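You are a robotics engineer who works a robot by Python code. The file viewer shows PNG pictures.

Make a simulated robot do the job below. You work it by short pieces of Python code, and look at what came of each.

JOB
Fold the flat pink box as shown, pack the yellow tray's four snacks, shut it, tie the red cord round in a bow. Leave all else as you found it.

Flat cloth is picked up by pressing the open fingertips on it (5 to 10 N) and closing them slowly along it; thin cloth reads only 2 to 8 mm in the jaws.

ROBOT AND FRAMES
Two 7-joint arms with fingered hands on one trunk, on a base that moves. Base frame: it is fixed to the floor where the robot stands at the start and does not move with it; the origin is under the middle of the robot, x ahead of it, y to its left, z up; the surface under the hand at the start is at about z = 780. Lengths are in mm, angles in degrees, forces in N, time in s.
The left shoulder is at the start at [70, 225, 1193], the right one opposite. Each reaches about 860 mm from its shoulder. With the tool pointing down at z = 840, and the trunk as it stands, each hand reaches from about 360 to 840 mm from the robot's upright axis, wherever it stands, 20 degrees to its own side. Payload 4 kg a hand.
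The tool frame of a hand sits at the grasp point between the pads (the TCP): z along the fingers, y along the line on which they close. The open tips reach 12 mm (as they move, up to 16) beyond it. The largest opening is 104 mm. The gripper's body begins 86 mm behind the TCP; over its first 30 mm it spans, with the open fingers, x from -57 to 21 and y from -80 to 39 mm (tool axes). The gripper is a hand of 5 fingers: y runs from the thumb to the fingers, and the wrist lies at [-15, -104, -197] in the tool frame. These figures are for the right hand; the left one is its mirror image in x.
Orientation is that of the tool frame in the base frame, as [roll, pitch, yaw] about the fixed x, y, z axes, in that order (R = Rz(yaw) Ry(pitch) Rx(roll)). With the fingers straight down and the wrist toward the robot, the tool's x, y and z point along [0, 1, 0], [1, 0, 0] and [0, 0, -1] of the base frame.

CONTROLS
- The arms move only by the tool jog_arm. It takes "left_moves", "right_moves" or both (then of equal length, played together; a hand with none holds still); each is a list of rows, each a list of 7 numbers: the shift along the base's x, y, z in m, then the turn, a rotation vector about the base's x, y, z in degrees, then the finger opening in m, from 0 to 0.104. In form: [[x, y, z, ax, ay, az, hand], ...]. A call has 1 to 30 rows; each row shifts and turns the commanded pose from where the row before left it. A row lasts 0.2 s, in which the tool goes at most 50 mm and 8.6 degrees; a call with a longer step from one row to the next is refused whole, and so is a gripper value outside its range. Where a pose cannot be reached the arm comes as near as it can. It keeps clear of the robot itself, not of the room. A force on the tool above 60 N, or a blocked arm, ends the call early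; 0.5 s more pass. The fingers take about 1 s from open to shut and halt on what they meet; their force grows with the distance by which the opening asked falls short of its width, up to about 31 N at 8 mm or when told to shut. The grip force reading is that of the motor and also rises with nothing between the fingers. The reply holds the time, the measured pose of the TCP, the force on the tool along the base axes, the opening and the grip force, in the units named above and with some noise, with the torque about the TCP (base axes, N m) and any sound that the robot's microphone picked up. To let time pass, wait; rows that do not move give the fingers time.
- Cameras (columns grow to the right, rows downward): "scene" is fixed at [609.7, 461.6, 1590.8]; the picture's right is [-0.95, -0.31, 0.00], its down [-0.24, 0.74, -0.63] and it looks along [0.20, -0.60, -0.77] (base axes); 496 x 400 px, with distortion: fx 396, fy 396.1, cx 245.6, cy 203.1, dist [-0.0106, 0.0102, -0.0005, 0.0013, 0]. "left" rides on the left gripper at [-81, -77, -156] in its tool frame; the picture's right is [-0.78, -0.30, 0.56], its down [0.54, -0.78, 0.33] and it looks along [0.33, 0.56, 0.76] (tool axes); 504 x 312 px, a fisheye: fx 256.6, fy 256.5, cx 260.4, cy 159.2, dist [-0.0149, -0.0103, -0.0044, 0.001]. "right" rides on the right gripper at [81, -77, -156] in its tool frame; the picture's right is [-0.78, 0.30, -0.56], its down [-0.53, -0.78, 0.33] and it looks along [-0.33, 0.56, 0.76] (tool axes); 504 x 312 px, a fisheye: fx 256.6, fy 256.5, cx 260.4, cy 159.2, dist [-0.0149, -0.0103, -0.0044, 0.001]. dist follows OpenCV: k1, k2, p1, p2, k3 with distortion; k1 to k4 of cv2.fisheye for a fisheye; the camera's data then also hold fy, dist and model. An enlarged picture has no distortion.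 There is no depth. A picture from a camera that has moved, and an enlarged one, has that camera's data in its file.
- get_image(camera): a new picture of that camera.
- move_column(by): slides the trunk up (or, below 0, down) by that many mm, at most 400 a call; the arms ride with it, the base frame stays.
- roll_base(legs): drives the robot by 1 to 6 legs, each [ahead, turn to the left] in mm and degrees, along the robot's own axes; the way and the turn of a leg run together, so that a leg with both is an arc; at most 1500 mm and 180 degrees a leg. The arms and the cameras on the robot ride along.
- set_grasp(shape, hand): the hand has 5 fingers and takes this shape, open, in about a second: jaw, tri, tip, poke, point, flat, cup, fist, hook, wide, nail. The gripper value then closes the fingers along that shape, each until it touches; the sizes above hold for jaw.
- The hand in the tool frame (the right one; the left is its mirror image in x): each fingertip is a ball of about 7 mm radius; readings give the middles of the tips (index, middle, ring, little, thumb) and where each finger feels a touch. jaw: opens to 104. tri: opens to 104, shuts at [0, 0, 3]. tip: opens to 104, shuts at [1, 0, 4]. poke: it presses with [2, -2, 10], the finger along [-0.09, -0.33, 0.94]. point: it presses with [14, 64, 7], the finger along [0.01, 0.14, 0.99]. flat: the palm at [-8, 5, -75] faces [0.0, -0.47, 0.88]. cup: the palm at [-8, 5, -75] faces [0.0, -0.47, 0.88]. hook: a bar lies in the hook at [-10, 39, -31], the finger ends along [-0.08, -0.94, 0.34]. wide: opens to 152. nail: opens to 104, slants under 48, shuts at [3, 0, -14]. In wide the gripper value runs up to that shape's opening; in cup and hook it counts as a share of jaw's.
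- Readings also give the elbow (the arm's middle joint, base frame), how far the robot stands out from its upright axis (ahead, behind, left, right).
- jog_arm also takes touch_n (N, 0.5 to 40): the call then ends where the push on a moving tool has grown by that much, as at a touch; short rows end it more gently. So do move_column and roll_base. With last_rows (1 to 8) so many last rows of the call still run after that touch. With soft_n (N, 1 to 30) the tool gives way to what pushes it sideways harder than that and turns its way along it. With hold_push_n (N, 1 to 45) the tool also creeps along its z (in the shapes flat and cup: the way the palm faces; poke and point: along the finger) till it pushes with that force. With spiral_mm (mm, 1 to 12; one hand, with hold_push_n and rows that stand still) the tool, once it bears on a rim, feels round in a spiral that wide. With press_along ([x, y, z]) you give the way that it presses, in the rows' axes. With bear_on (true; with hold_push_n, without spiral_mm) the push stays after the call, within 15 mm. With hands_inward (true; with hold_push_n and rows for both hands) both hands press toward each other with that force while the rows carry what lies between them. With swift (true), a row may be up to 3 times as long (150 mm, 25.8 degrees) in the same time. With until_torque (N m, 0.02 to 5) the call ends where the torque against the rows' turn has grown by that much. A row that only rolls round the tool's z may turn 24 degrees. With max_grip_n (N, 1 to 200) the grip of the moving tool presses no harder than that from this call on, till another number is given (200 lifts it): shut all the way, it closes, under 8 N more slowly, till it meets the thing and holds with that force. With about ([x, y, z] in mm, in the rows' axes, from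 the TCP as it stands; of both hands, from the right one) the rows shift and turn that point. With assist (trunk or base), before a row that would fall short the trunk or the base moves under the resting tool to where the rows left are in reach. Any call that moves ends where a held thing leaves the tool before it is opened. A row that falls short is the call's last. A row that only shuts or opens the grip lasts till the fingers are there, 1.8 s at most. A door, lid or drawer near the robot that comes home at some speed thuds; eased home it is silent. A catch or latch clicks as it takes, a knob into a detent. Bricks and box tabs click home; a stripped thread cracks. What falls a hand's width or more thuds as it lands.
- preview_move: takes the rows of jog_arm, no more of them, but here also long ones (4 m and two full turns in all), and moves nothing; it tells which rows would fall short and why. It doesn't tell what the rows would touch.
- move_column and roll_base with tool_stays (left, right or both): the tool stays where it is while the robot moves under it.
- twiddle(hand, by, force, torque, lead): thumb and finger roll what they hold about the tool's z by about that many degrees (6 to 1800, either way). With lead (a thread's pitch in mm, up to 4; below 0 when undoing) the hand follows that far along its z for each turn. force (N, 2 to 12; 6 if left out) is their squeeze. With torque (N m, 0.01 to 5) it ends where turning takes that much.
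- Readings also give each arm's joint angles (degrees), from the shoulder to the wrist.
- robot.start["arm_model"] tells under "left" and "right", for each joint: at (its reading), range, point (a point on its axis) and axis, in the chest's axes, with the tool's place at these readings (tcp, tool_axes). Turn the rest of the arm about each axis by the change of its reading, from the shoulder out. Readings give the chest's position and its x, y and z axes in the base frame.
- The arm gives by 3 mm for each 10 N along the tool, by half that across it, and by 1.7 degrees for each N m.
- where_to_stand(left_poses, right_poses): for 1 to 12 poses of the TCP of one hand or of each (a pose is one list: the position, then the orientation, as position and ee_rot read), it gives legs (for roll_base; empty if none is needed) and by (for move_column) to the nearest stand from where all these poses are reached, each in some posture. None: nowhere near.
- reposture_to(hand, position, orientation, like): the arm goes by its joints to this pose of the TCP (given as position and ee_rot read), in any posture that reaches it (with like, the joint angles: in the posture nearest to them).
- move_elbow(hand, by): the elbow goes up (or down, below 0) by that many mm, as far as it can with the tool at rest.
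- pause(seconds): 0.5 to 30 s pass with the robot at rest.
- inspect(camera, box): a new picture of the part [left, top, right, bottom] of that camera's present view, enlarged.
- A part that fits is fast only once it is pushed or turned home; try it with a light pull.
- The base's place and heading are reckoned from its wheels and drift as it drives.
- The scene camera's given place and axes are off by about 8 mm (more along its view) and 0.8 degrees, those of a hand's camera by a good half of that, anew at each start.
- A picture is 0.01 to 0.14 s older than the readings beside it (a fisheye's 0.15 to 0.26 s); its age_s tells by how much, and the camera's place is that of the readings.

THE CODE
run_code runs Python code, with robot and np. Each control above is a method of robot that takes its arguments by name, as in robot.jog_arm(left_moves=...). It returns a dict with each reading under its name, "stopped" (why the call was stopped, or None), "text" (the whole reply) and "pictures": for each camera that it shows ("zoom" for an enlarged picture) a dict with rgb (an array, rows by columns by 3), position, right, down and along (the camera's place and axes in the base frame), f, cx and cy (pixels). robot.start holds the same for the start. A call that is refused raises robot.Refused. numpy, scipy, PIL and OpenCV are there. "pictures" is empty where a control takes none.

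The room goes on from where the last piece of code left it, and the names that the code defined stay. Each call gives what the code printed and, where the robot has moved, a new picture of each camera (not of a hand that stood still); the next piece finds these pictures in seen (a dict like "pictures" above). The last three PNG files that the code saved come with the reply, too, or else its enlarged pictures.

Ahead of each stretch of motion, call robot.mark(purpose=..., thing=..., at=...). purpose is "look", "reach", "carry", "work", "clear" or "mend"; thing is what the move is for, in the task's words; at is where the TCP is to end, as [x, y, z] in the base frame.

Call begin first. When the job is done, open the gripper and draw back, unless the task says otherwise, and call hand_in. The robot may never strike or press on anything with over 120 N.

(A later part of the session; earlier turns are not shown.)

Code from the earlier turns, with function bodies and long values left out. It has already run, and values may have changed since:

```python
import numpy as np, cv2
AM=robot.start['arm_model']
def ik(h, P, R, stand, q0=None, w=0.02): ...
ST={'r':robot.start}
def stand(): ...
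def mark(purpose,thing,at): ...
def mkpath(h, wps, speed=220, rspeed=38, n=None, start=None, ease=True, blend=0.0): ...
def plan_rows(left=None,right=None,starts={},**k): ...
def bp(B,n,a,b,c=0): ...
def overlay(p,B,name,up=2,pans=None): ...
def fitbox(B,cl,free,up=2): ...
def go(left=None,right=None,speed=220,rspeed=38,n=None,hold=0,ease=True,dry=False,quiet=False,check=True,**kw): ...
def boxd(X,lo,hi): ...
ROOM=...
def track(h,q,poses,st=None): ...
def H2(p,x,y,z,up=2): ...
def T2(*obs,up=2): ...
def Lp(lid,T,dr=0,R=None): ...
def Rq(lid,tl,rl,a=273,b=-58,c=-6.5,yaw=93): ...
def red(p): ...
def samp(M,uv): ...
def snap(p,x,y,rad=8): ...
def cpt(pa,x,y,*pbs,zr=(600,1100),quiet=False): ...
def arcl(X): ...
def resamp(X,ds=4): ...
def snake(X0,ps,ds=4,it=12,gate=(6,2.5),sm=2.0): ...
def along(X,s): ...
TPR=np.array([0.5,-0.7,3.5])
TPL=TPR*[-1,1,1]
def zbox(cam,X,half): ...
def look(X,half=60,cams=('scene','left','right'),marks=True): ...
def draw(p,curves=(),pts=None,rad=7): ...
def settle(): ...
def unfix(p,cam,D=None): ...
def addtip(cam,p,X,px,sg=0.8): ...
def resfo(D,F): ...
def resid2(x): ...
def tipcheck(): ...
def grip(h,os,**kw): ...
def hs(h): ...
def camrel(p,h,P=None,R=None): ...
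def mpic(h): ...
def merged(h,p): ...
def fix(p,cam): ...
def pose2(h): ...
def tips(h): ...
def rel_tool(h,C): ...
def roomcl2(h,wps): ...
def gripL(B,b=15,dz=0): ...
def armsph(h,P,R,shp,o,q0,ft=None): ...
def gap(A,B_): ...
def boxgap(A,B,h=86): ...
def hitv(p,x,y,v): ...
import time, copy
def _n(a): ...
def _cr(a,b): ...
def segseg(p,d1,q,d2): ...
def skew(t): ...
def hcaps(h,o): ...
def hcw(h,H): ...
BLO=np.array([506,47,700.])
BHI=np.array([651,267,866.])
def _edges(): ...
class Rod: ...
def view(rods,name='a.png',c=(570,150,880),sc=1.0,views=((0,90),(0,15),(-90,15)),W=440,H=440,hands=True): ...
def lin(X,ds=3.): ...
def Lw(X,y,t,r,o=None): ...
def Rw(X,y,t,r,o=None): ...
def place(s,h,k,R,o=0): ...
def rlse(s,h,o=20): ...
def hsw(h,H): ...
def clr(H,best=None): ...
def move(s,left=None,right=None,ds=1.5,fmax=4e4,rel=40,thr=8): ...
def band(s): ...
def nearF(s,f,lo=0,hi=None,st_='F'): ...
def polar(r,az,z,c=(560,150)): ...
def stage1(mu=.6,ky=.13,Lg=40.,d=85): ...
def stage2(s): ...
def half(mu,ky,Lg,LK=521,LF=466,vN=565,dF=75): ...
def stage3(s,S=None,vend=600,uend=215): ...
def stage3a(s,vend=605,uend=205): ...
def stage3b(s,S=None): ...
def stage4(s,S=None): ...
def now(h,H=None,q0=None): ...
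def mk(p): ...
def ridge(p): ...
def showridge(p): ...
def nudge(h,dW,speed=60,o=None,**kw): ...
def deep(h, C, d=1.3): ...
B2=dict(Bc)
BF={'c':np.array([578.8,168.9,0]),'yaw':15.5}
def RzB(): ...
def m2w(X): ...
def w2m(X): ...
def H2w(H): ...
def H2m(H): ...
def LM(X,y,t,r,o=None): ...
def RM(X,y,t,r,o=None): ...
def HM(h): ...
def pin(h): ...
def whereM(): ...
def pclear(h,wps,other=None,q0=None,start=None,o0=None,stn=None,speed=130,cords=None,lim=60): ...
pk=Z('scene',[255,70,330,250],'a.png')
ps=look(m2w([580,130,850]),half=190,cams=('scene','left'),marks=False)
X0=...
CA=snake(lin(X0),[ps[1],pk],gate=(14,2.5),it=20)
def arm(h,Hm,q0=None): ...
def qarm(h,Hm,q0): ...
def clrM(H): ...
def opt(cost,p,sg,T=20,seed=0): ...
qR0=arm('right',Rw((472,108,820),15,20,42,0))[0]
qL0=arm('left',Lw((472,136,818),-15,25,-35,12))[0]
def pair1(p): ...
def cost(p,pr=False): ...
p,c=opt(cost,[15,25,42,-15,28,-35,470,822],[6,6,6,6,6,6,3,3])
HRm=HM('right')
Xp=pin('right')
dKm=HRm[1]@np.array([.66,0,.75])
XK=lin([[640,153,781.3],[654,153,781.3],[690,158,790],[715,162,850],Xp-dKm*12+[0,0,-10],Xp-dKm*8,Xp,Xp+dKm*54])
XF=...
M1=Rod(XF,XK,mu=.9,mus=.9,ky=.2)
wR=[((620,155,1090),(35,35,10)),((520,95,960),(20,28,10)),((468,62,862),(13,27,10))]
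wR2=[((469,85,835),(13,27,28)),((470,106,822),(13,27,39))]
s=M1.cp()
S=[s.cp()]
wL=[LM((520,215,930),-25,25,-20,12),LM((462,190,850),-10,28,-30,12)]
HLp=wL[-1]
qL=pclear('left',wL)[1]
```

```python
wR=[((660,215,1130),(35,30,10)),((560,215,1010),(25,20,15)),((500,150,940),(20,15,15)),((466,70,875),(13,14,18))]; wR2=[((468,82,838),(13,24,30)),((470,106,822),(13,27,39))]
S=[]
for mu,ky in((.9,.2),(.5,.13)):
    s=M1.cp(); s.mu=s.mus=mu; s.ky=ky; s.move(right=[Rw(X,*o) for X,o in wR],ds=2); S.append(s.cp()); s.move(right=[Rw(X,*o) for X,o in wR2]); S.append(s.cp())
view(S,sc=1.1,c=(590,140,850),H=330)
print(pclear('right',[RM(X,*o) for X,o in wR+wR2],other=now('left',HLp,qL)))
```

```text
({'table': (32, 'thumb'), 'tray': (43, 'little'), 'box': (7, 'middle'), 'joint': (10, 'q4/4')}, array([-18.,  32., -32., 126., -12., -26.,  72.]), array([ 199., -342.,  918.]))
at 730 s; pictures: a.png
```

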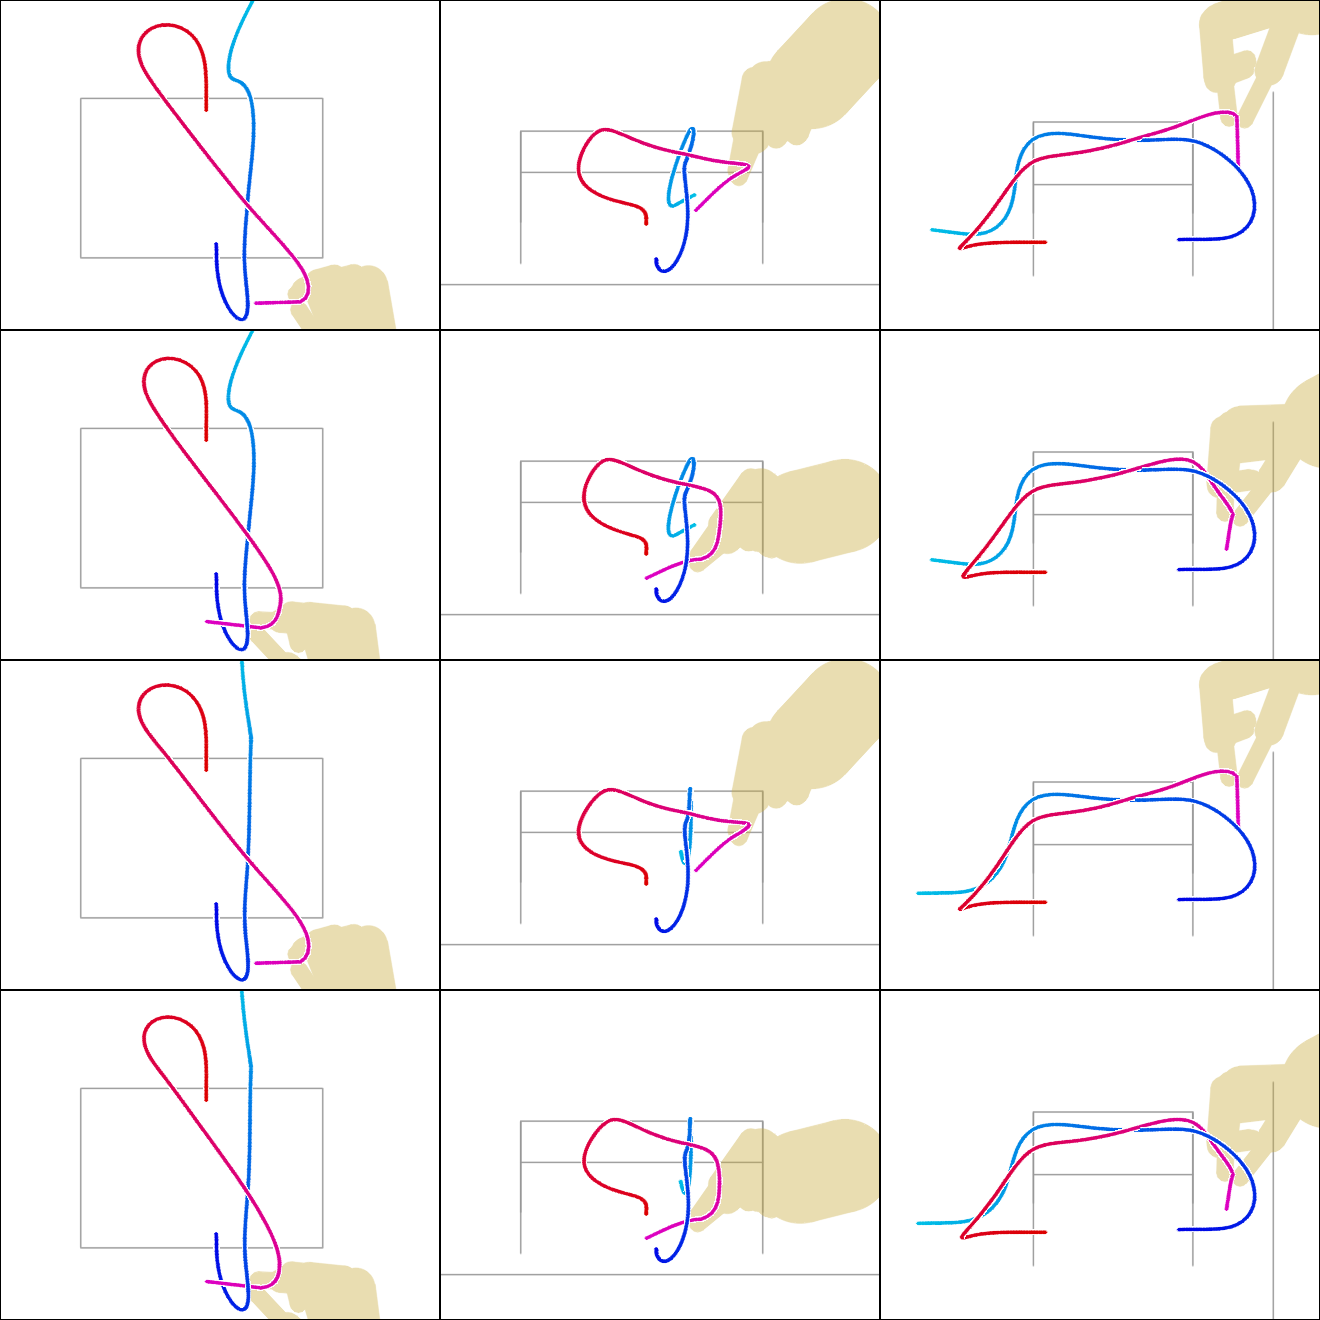

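```python
def both(wL,wR,speed=200,rspeed=38,qL=None,qR=None,starts={}):
    pp=plan_rows(wL,wR,starts=starts,speed=speed/2,rspeed=rspeed/2); A={}
    for h,q in(('left',qL),('right',qR)):
        pa=pp[h][1]; tr=track(h,ST['r'][h+'_joint angles'] if q is None else q,[x[:2] for x in pa]); A[h]=[]
        for H,(q_,e,el,wr,sh) in zip(pa,tr):
            n,X,r=hsw(h,H); A[h].append((q_,e,n+['upper']*8+['fore']*8,np.r_[X,np.linspace(sh,el,8),np.linspace(el,wr,9)[1:]],np.r_[r,[58]*8,np.linspace(52,40,8)]))
    g=[gap(a,b) for a,b in zip(A['left'],A['right'])]; i=int(np.argmin([x[0] for x in g])); return g[i],'at %d/%d'%(i,len(g))
wL=[LM((540,260,940),-35,15,-15,12),LM((470,262,880),-20,15,-25,12),LM((462,215,850),-12,24,-30,12)]
wRw=[RM(X,*o) for X,o in wR]
print(pclear('left',wL),both(wL,wRw)); print(pclear('right',wRw)); go(left=wL,right=wRw,dry=True);
```

```text
({'table': (58, 'thumb'), 'box': (19, 'ring'), 'joint': (23, 'q4/4')}, array([-24.,  17., -21., 135.,   6., -41.,  33.]), array([-31., 326., 896.])) ((43, 'index', 'index'), 'at 12/25')
({'box': (28, 'index'), 'joint': (9, 'q4/4')}, array([  2.,  43., -39., 142.,   7., -64.,  57.]), array([ 305., -362.,  944.]))
12 rows: every row is in reach
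at 730 s; pictures: scene
```

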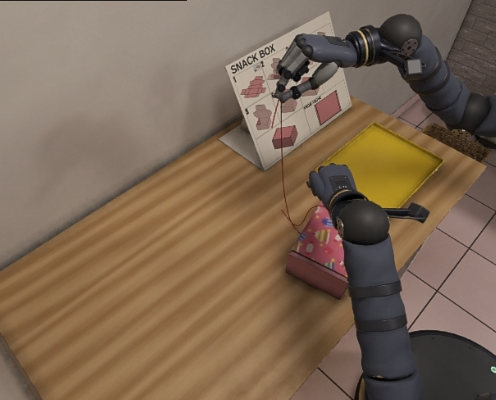

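```python
wL=[LM((530,285,935),-35,15,-15,12),LM((470,285,880),-20,15,-25,12),LM((462,215,850),-12,24,-30,12)]
wRw=[RM(X,*o) for X,o in wR[:3]]+[RM((466,62,880),13,12,18)]
print(both(wL,wRw),pclear('left',wL)); mark('carry','red cord',m2w((466,62,880)))
go(left=wL,right=wRw,speed=150); settle()
ps=look(m2w([520,130,840]),half=130,marks=False)
```

```text
((64, 'index', 'thumb'), 'at 9/26') ({'door': (47, 'upper'), 'table': (58, 'thumb'), 'box': (19, 'ring'), 'joint': (23, 'q4/4')}, array([-25.,  15., -20., 135.,   8., -41.,  30.]), array([-33., 316., 895.]))
L [447.9 195.6 853.7] ytr [  3.6  23.6 -30.2] F [-0.3 -0.4  1. ] w 13.1 g 0.1 el [-30 323 892] q [-24  16 -20 135   7 -42  32]
R [492.4  43.7 885.5] ytr [28.3 11.8 17.8] F [-0.  -0.9  0.7] w 5.6 g 3.9 el [ 309 -365  951] q [  4  44 -36 143  13 -67  56]
at 735 s; pictures: scene, right, left, a.png, b.png, c.png
```

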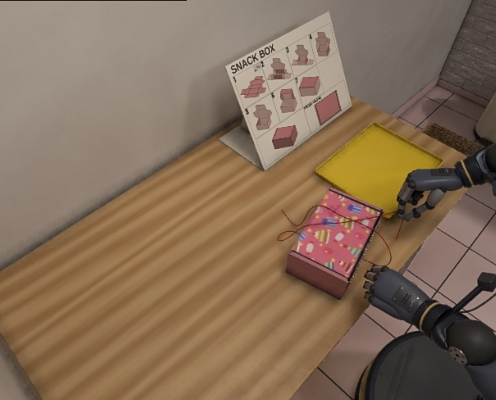

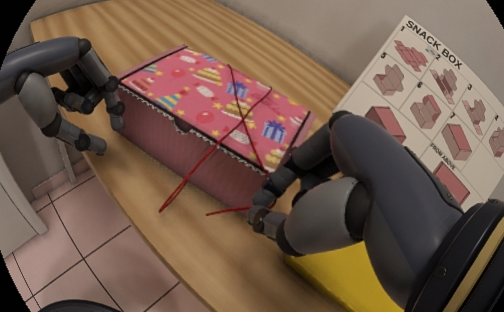

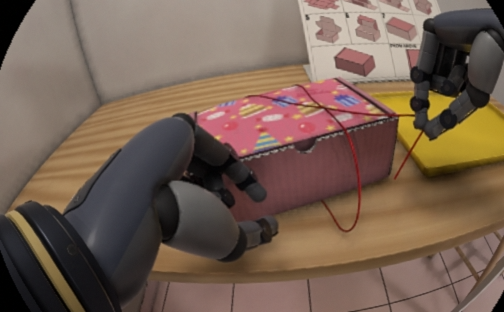

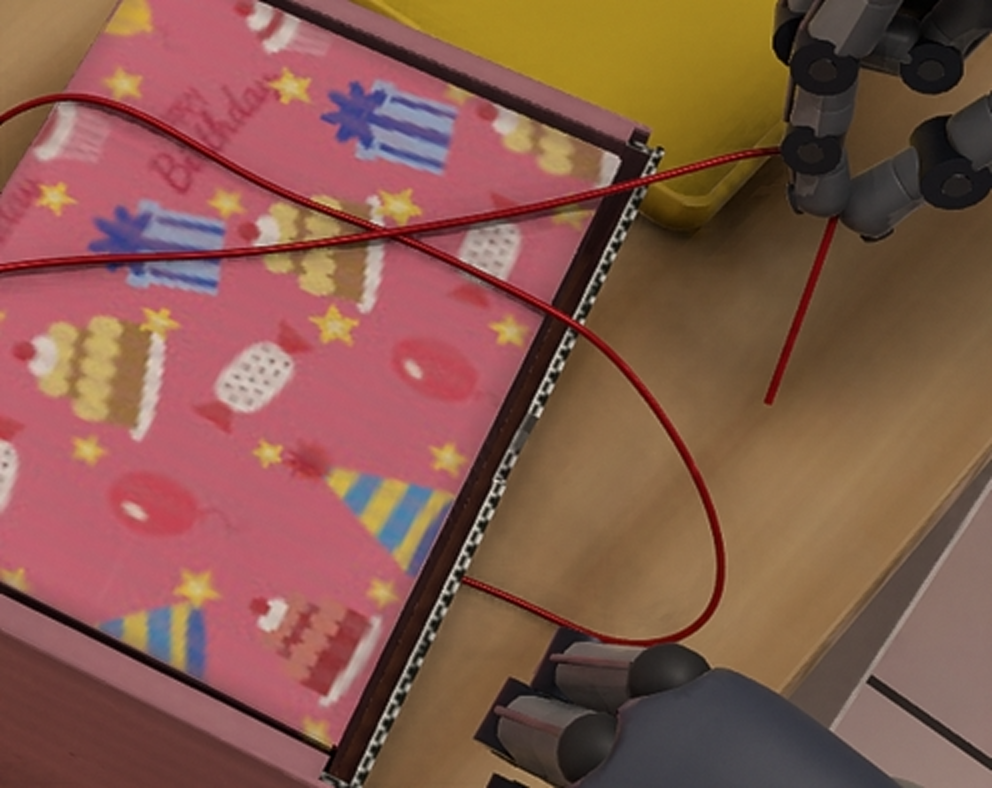

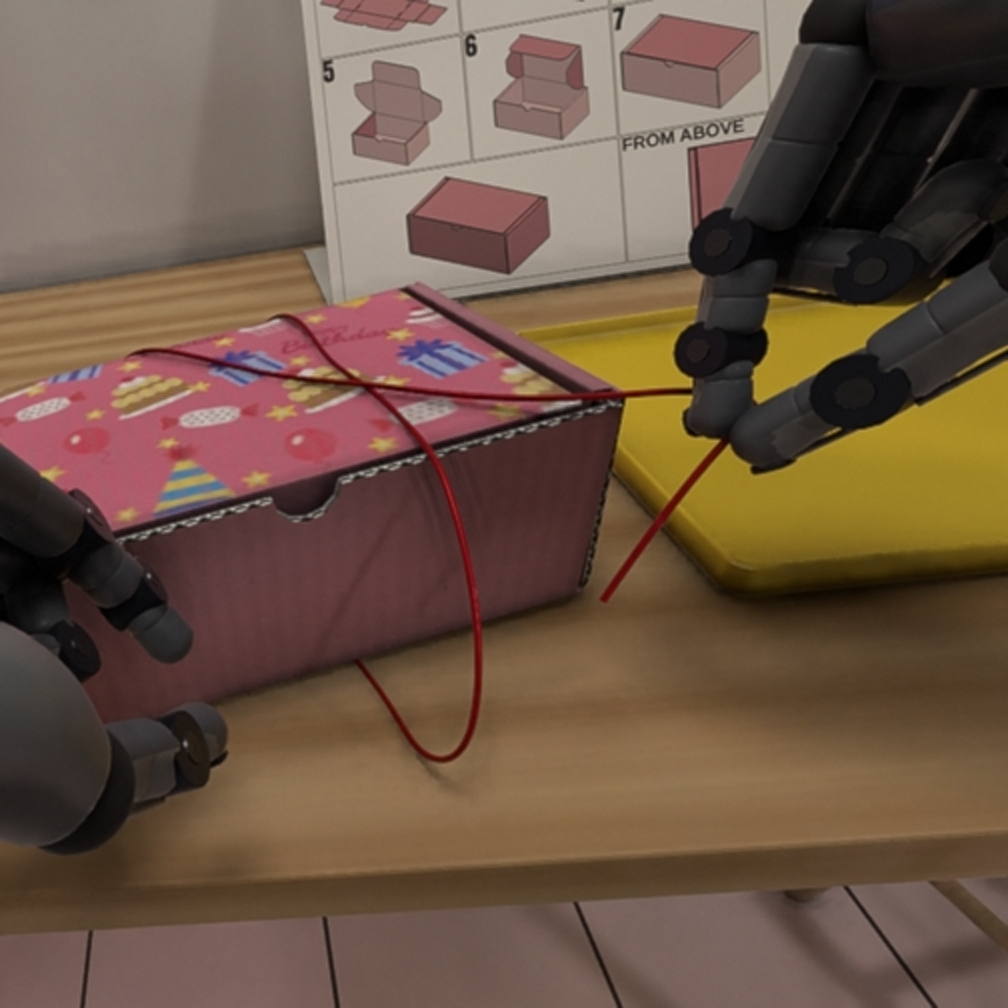

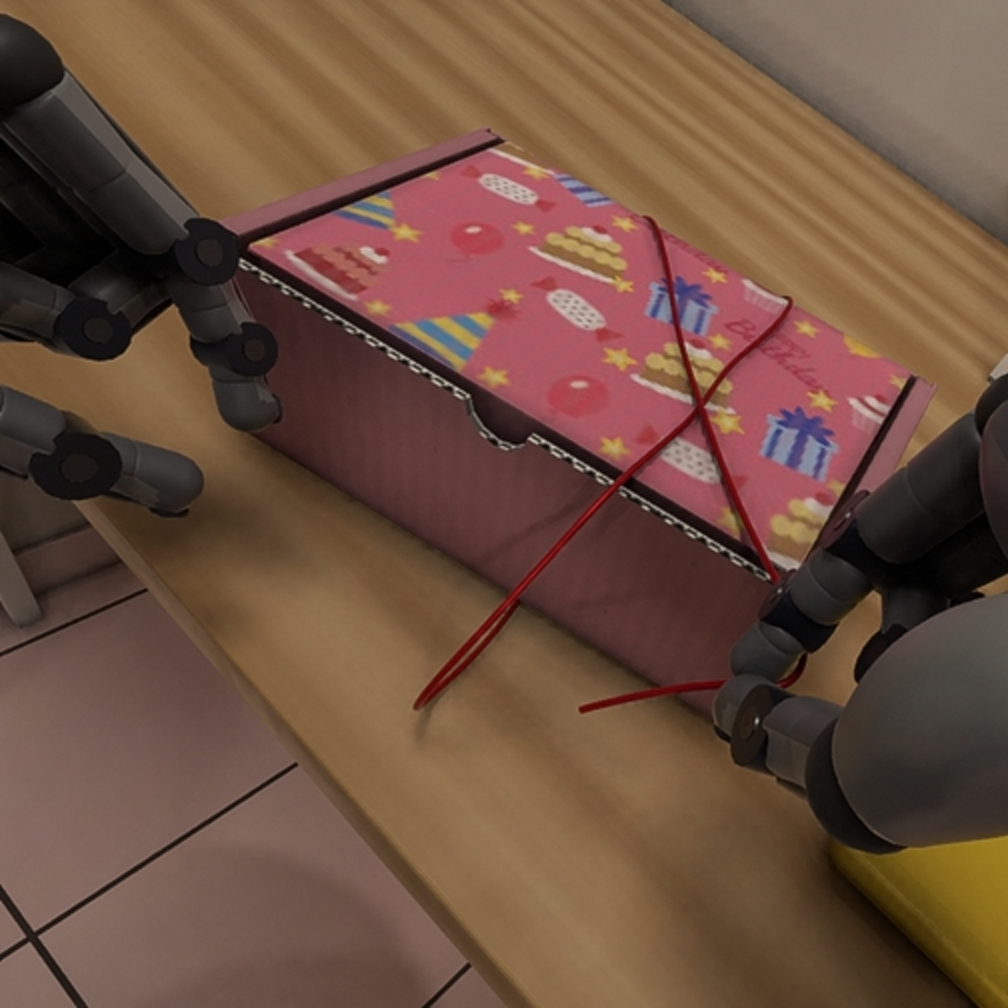

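```python
CA=snake(lin(m2w([[508,147,782],[470,142,785],[447,130,805],[455,120,840],[480,118,862],[508,120,868],[560,115,868]])),ps,gate=(14,2.5),it=20); print(w2m(CA[::4]).round(0))
tipK,e=T2((ps[0],769,403),(ps[1],603,601),(ps[2],581,711)); print('tip',w2m(tipK).round(1),np.round(e,1)); whereM()
P,R=pose2('right'); v=(tipK-P)@R-TPR; print('needle in tool',v.round(1),_n(v))
CN=snake(lin([m2w(pin('right'))+(tipK-m2w(pin('right')))*.2,tipK]),ps); print(((CN-P)@R-TPR)[::3].round(1))
for p in ps: overlay(p,B2,p['name'],pans=['base','F','lid','SL','SR'])
```

```text
len 208 seen [57 57 57] of 57 rms [0.56 0.26 0.19]
[[509. 146. 784.]
 [489. 145. 784.]
 [473. 145. 785.]
 [461. 144. 790.]
 [455. 141. 801.]
 [454. 137. 814.]
 [459. 134. 827.]
 [467. 131. 838.]
 [476. 128. 848.]
 [487. 125. 857.]
 [499. 123. 864.]
 [512. 121. 868.]
 [528. 120. 869.]
 [544. 119. 869.]
 [560. 118. 869.]]
tip [460.6  95.7 838.9] [0.6 0.5 0.5]
L pinch(M) [463.8 215.4 850.7] ytr [-12.  24. -30.]
R pinch(M) [465.5  61.  881.4] ytr [13. 12. 18.]
needle in tool [20.2 -7.5 50.7] 55.0756966156273
len 44 seen [12 12 12] of 12 rms [0.41 0.38 0.35]
[[ 6.7 -0.6  9.2]
 [11.2 -2.2 20.1]
 [15.  -3.9 31.3]
 [18.4 -5.8 42.8]]
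at 735 s; pictures: a.png, b.png, c.png
```

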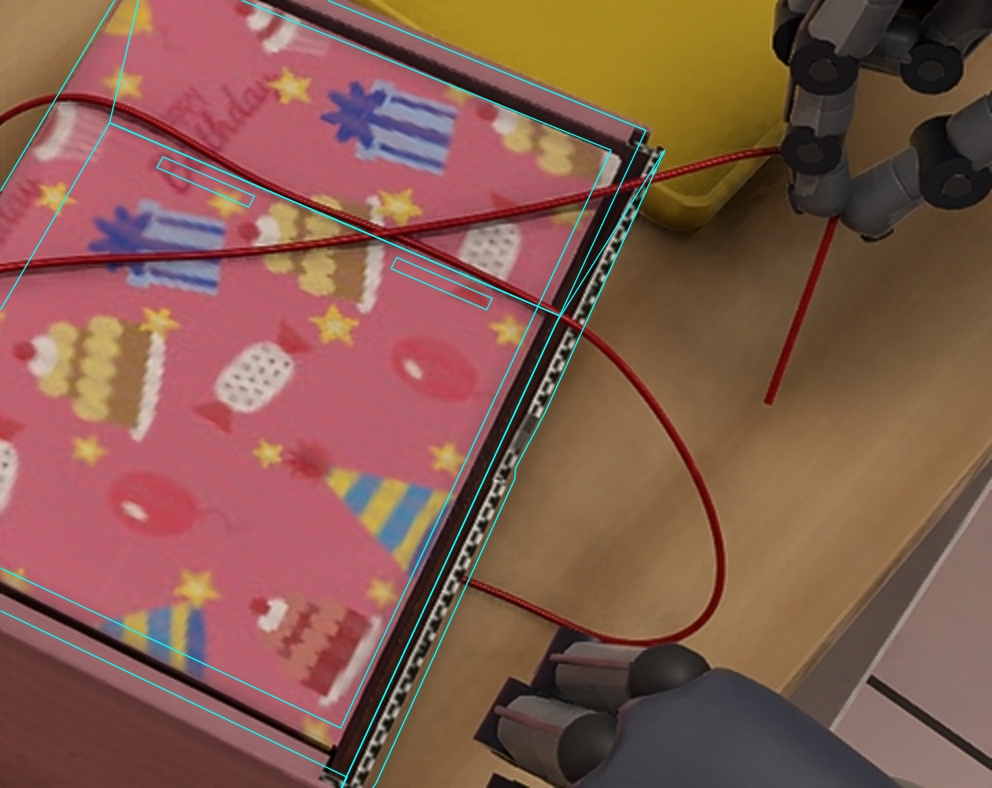

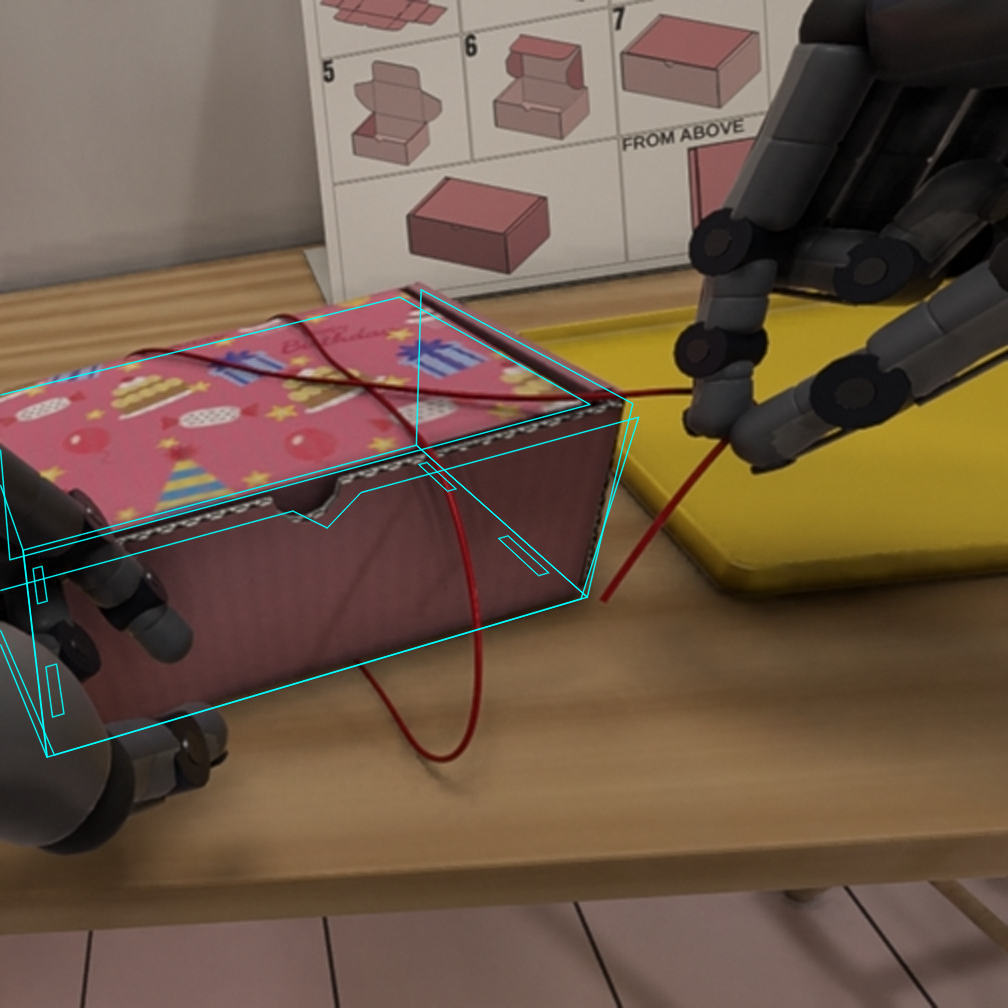

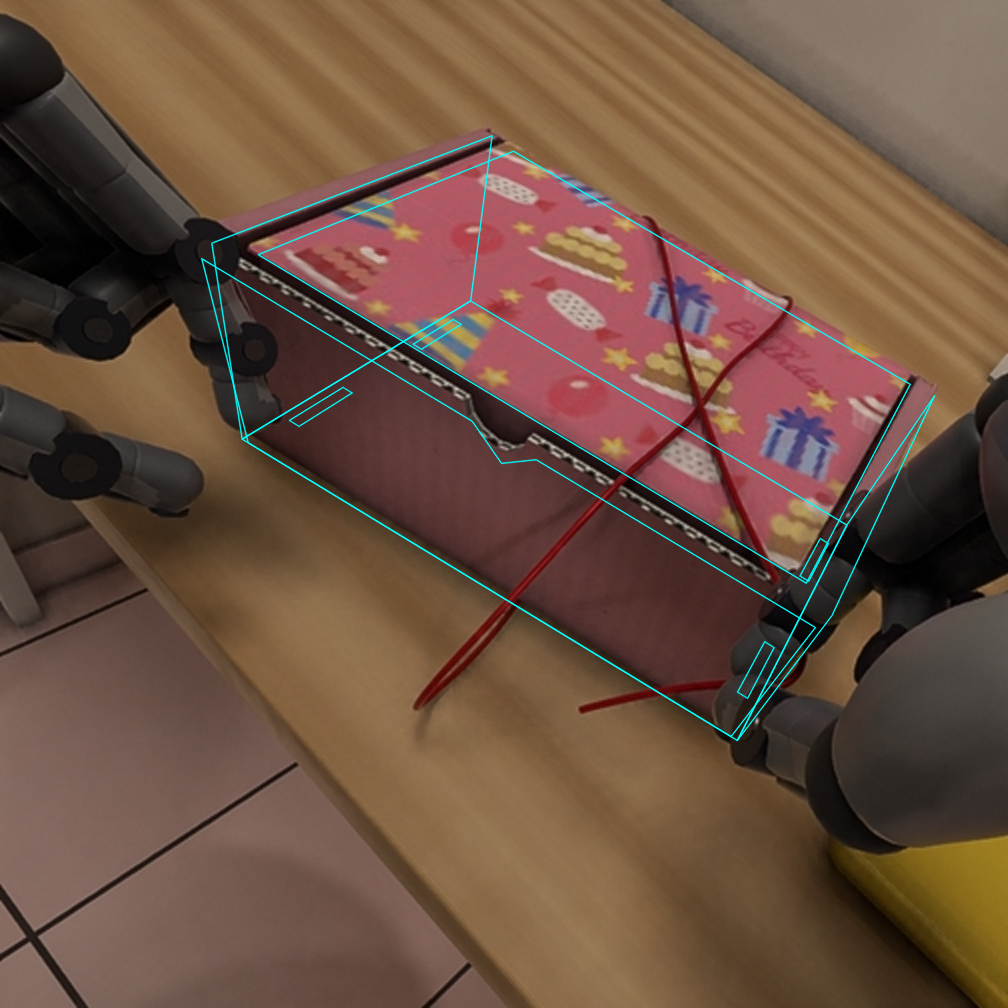

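```python
fitbox(B2,[(ps[0],(645,130),'SR',(-68.5,-192)),(ps[0],(660,150),'F',(-150.5,-105.3)),(ps[0],(330,778),'SL',(-68.5,192)),(ps[1],(418,283),'SR',(68.5,-192)),(ps[1],(622,402),'F',(-150.5,-105.3)),(ps[1],(582,592),'base',(-67.5,-108)),(ps[1],(340,480),'F',(-150.5,-11)),(ps[1],(275,500),'F',(-150.5,11)),(ps[2],(490,128),'SL',(68.5,192)),(ps[2],(934,384),'SR',(68.5,-192)),(ps[2],(468,397),'F',(-150.5,11)),(ps[2],(533,437),'F',(-150.5,-11))],['x','y','yaw','z','F'])
BF['c']=np.array([B2['x'],B2['y'],0]); BF['yaw']=B2['yaw']; print(w2m(bp(B2,'F',-150.5,50)),w2m(bp(B2,'lid',200,0)),w2m(bp(B2,'B',150,0)))
CAm=w2m(CA); print(CAm[::4].round(0))
def pair1(p):
    HR=Rw((p[6],p[8],p[7]),*p[:3],0); d=HR[1]@np.array([.52,-.06,.85]); d=d+[0,0,-.06]; d/=_n(d); X=HR[0]+HR[1]@TPR+d*27; return HR,Lw(X,*p[3:6],12),d,X
def cost(p,pr=False):
    HR,HL,d,X=pair1(p); b=clrM({'left':HL,'right':HR}); g=lambda k:b[k][0]; aR=qarm('right',HR,qR0); aL=qarm('left',HL,qL0)
    ar=[(_n(hsw(h,H)[1][:,None]-CAm[None]).min(1)-hsw(h,H)[2]).min() for h,H in(('left',HL),('right',HR))]
    c=sum(max(0,t-g(k))*3 for k,t in(('lbox',6),('rbox',6),('ltable',12),('rtable',12),('rtray',12),('ff',5),('hh',18)))+max(0,abs(d@HL[1][:,1])-.15)*100+max(0,abs(d[2]+.1)-.2)*100+max(0,abs(d[0])-.3)*60+sum(a[1]*3+max(0,10-a[2])*2 for a in(aR,aL))+abs(X[0]-478)*.8+abs(X[2]-820)*.4+abs(X[1]-148)*.5+.03*np.abs(p[:6]-[15,20,45,-15,20,-35]).sum()+sum(max(0,3-a)*2 for a in ar)
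    if pr: print(b,np.round(ar,1),'d',d.round(2),X.round(1),(d@HL[1]).round(2),aR[0].round(),aR[3].round(),aL[0].round(),aL[3].round())
    return c
qR0=np.array([-18,32,-32,126,-12,-26,72.]); qL0=np.array(ST['r']['left_joint angles'])
p,c=opt(cost,[13,27,50,-10,28,-30,472,828,120],[6,6,6,6,6,6,3,3,3]); print(p.round(),c); cost(p,True); pP=p
```

```text
{'x': 578.9, 'y': 172.2, 'yaw': 14.8, 'z': 783.8, 'F': 86.7} res [0.7 1.1 0.8 0.5 1.5 0.9 0.9 0.7 2.1 0.9 0.3 0.2]
[510.65874776 207.         866.66652429] [601.72618725 157.         867.23663881] [651.21993918 157.         866.30469434]
[[508. 142. 784.]
 [488. 140. 784.]
 [472. 140. 785.]
 [460. 139. 790.]
 [454. 136. 801.]
 [453. 132. 814.]
 [458. 129. 827.]
 [466. 126. 838.]
 [476. 123. 848.]
 [486. 121. 857.]
 [498. 119. 864.]
 [512. 117. 868.]
 [527. 116. 869.]
 [544. 115. 869.]
 [560. 115. 869.]]
[ 10.  30.  51. -12.  34. -23. 473. 824. 122.] 1.5685724000410937
{'lbox': (6.9, 'middle'), 'ltable': (25.9, 'thumb'), 'ltray': (138.1, 'index'), 'rbox': (7.1, 'middle'), 'rtable': (31.6, 'little'), 'rtray': (43.9, 'little'), 'ff': (11.3, 'index/index'), 'hh': (34.2, 'cam/cam')} [12.6  3.8] d [ 0.2   0.97 -0.14] [478. 148. 820.] [ 0.97  0.13 -0.22] [-23.  22. -28. 122. -15. -17.  76.] [ 153. -302.  902.] [-28.  -1. -26. 123. -15. -24.  26.] [-29. 222. 894.]
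at 735 s; pictures: none, as the robot has not moved
```

```python
HR,HL,d,X=pair1(pP); wRm=[Rw((469,80,842),11,22,38,0),HR]; wRw=[H2w(w) for w in wRm]
_,pa=mkpath('right',wRw,speed=40,rspeed=20,ease=False); nd=np.array([22,-5,50.])
print(np.array([w2m(P+R@(TPR+nd))+[0,0,-4] for P,R,o in pa[::2]]).round(0))
wL=[H2w((HL[0]-HL[1][:,2]*30+[-3,0,0],HL[1],12))]; print(pclear('right',wRw),pclear('left',wL),both(wL,wRw))
mark('work','red cord',H2w(HR)[0]); go(left=wL,right=wRw,speed=70,rspeed=25); settle()
ps=look(m2w([478,145,825]),half=65)
```

```text
[[465.  99. 833.]
 [468. 111. 825.]
 [472. 123. 817.]
 [475. 136. 813.]
 [479. 152. 811.]
 [482. 167. 809.]]
({'table': (32, 'little'), 'tray': (44, 'little'), 'box': (6, 'middle'), 'joint': (16, 'q4/4')}, array([-24.,  21., -27., 122., -11., -16.,  71.]), array([ 148., -297.,  902.])) ({'table': (49, 'thumb'), 'box': (23, 'middle'), 'joint': (45, 'q4/4'), 'trunk': (44, 'wrist')}, array([-31.,   2., -27., 129., -15., -27.,  26.]), array([-48., 230., 902.])) ((30, 'index', 'index'), 'at 11/12')
L [458.2 146.4 845.3] ytr [  2.6  34.6 -22.6] F [ 0.7  0.6 -0.3] w 13.1 g 0.0 el [-43 246 899] q [-30   4 -29 129 -21 -28  35]
R [480.6 107.2 822. ] ytr [25.4 29.9 51.5] F [0.4 0.4 0.1] w 5.6 g 4.1 el [ 144 -292  900] q [-24  21 -26 122 -10 -16  70]
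at 737 s; pictures: scene, right, left, a.png, b.png, c.png
```

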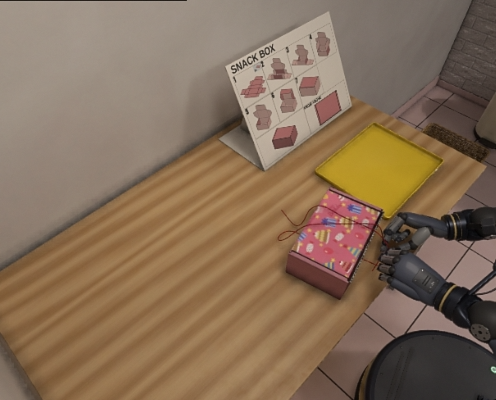

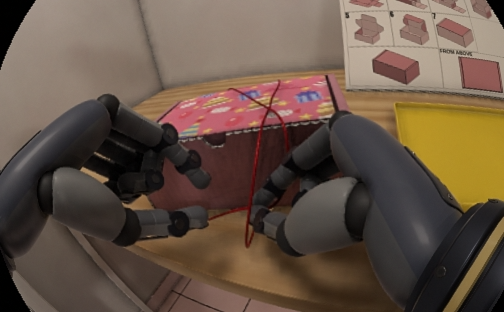

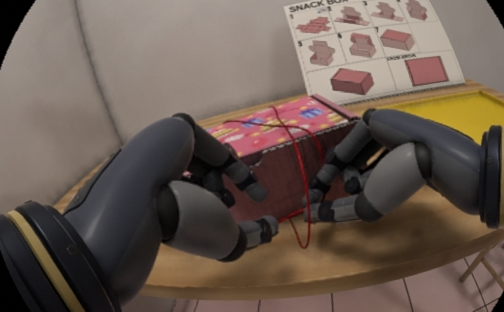

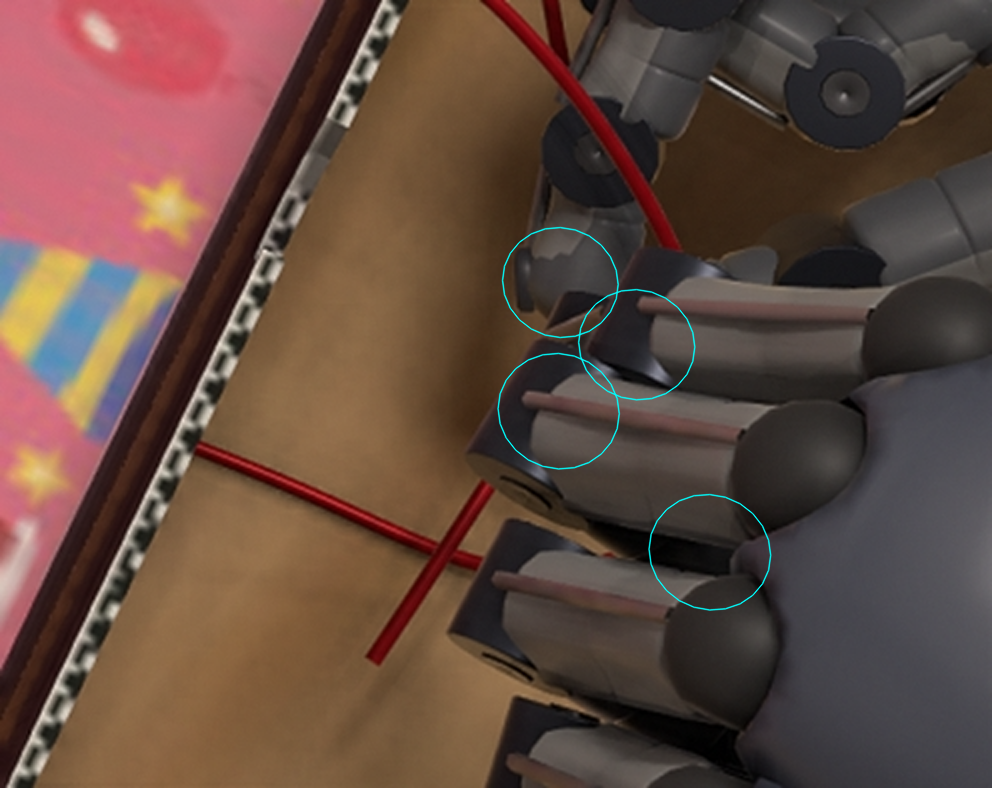

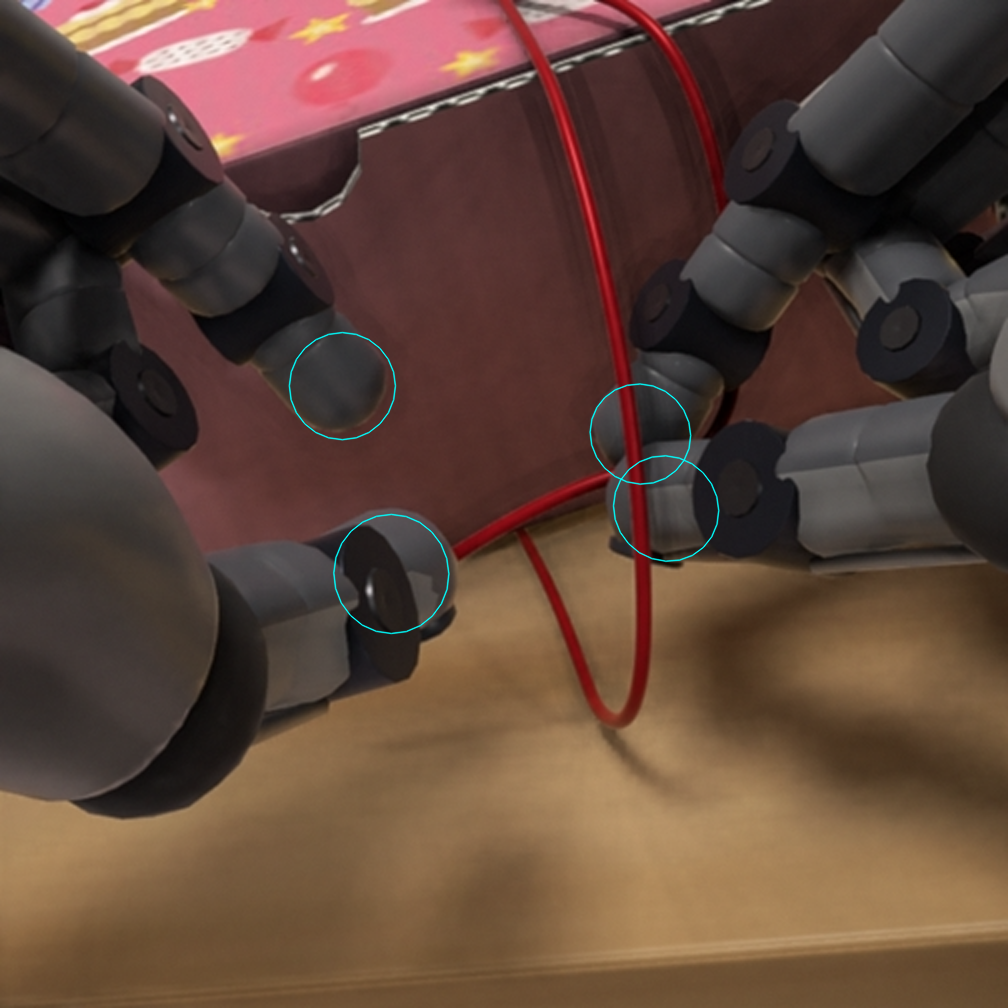

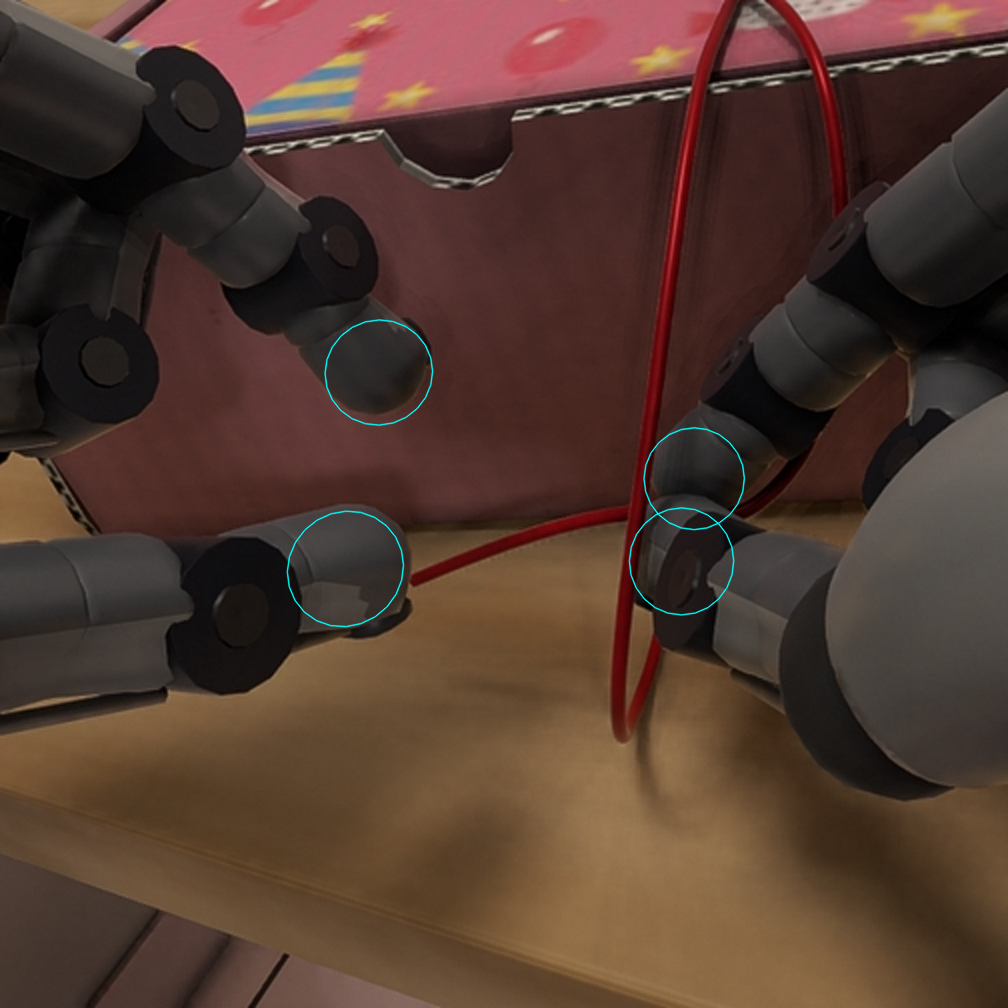

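```python
tipK,e=T2((ps[0],373,662),(ps[2],413,582)); Xr=m2w(pin('right')); print(w2m(tipK).round(1),e,pin('right').round(1))
CN=snake(lin([Xr+(tipK-Xr)*.15+[0,0,1],tipK]),ps); print(w2m(CN[::2]).round(1))
Xc,tc=along(CN,arcl(CN)[-1]-29); P,R=pose2('left'); print('target',w2m(Xc).round(1),'dir in L tool',(tc@R).round(2))
f=np.array(ST['r']['left_fingertips']); mL=0.25*(f[0]+f[4])+.5*TPL; dW=Xc-(P+R@mL)+R[:,2]*1.3; print(dW.round(1))
Hn=H2m((P+dW,R,12)); print(clrM({'left':Hn,'right':HM('right')}),(_n(hsw('left',Hn)[1][:,None]-CAm[None]).min(1)-hsw('left',Hn)[2]).min())
```

```text
[479.  173.1 802.5] [np.float64(0.768134894314873), np.float64(0.7681348943151082)] [472.1 122.4 820.8]
len 47 seen [ 8  8 13] of 13 rms [0.13 0.25 0.17]
[[471.5 130.8 822.2]
 [472.7 137.1 820.3]
 [473.9 143.6 817.9]
 [475.2 150.4 815. ]
 [476.5 157.5 811.5]
 [477.7 165.1 807.5]
 [479.  173.  802.6]]
target [474.7 147.8 816.1] dir in L tool [ 1.   -0.02 -0.01]
[ 17.5  -8.4 -27.1]
{'lbox': (9.8, 'middle'), 'ltable': (21.2, 'thumb'), 'ltray': (136.6, 'index'), 'rbox': (7.6, 'middle'), 'rtable': (28.4, 'little'), 'rtray': (42.1, 'little'), 'ff': (9.4, 'index/index'), 'hh': (33.9, 'cam/cam')} 9.59941612758957
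at 737 s; pictures: none, as the robot has not moved
```

```python
mark('reach','red cord',Xc); nudge('left',dW,speed=70)
ps=look(Xc,half=50); CN=snake(CN,ps); print(deep('left',CN).round(1))
```

```text
len 48 seen [ 3 11 13] of 13 rms [0.31 0.31 0.16]
left cord at tool offset [0.1 1.6 0.4] s 17 dir [ 1.   -0.05 -0.05] W [1.5 0.4 0.5]
[ 2.3  0.1 -0.5]
at 739 s; pictures: scene, left, a.png, b.png, c.png
```

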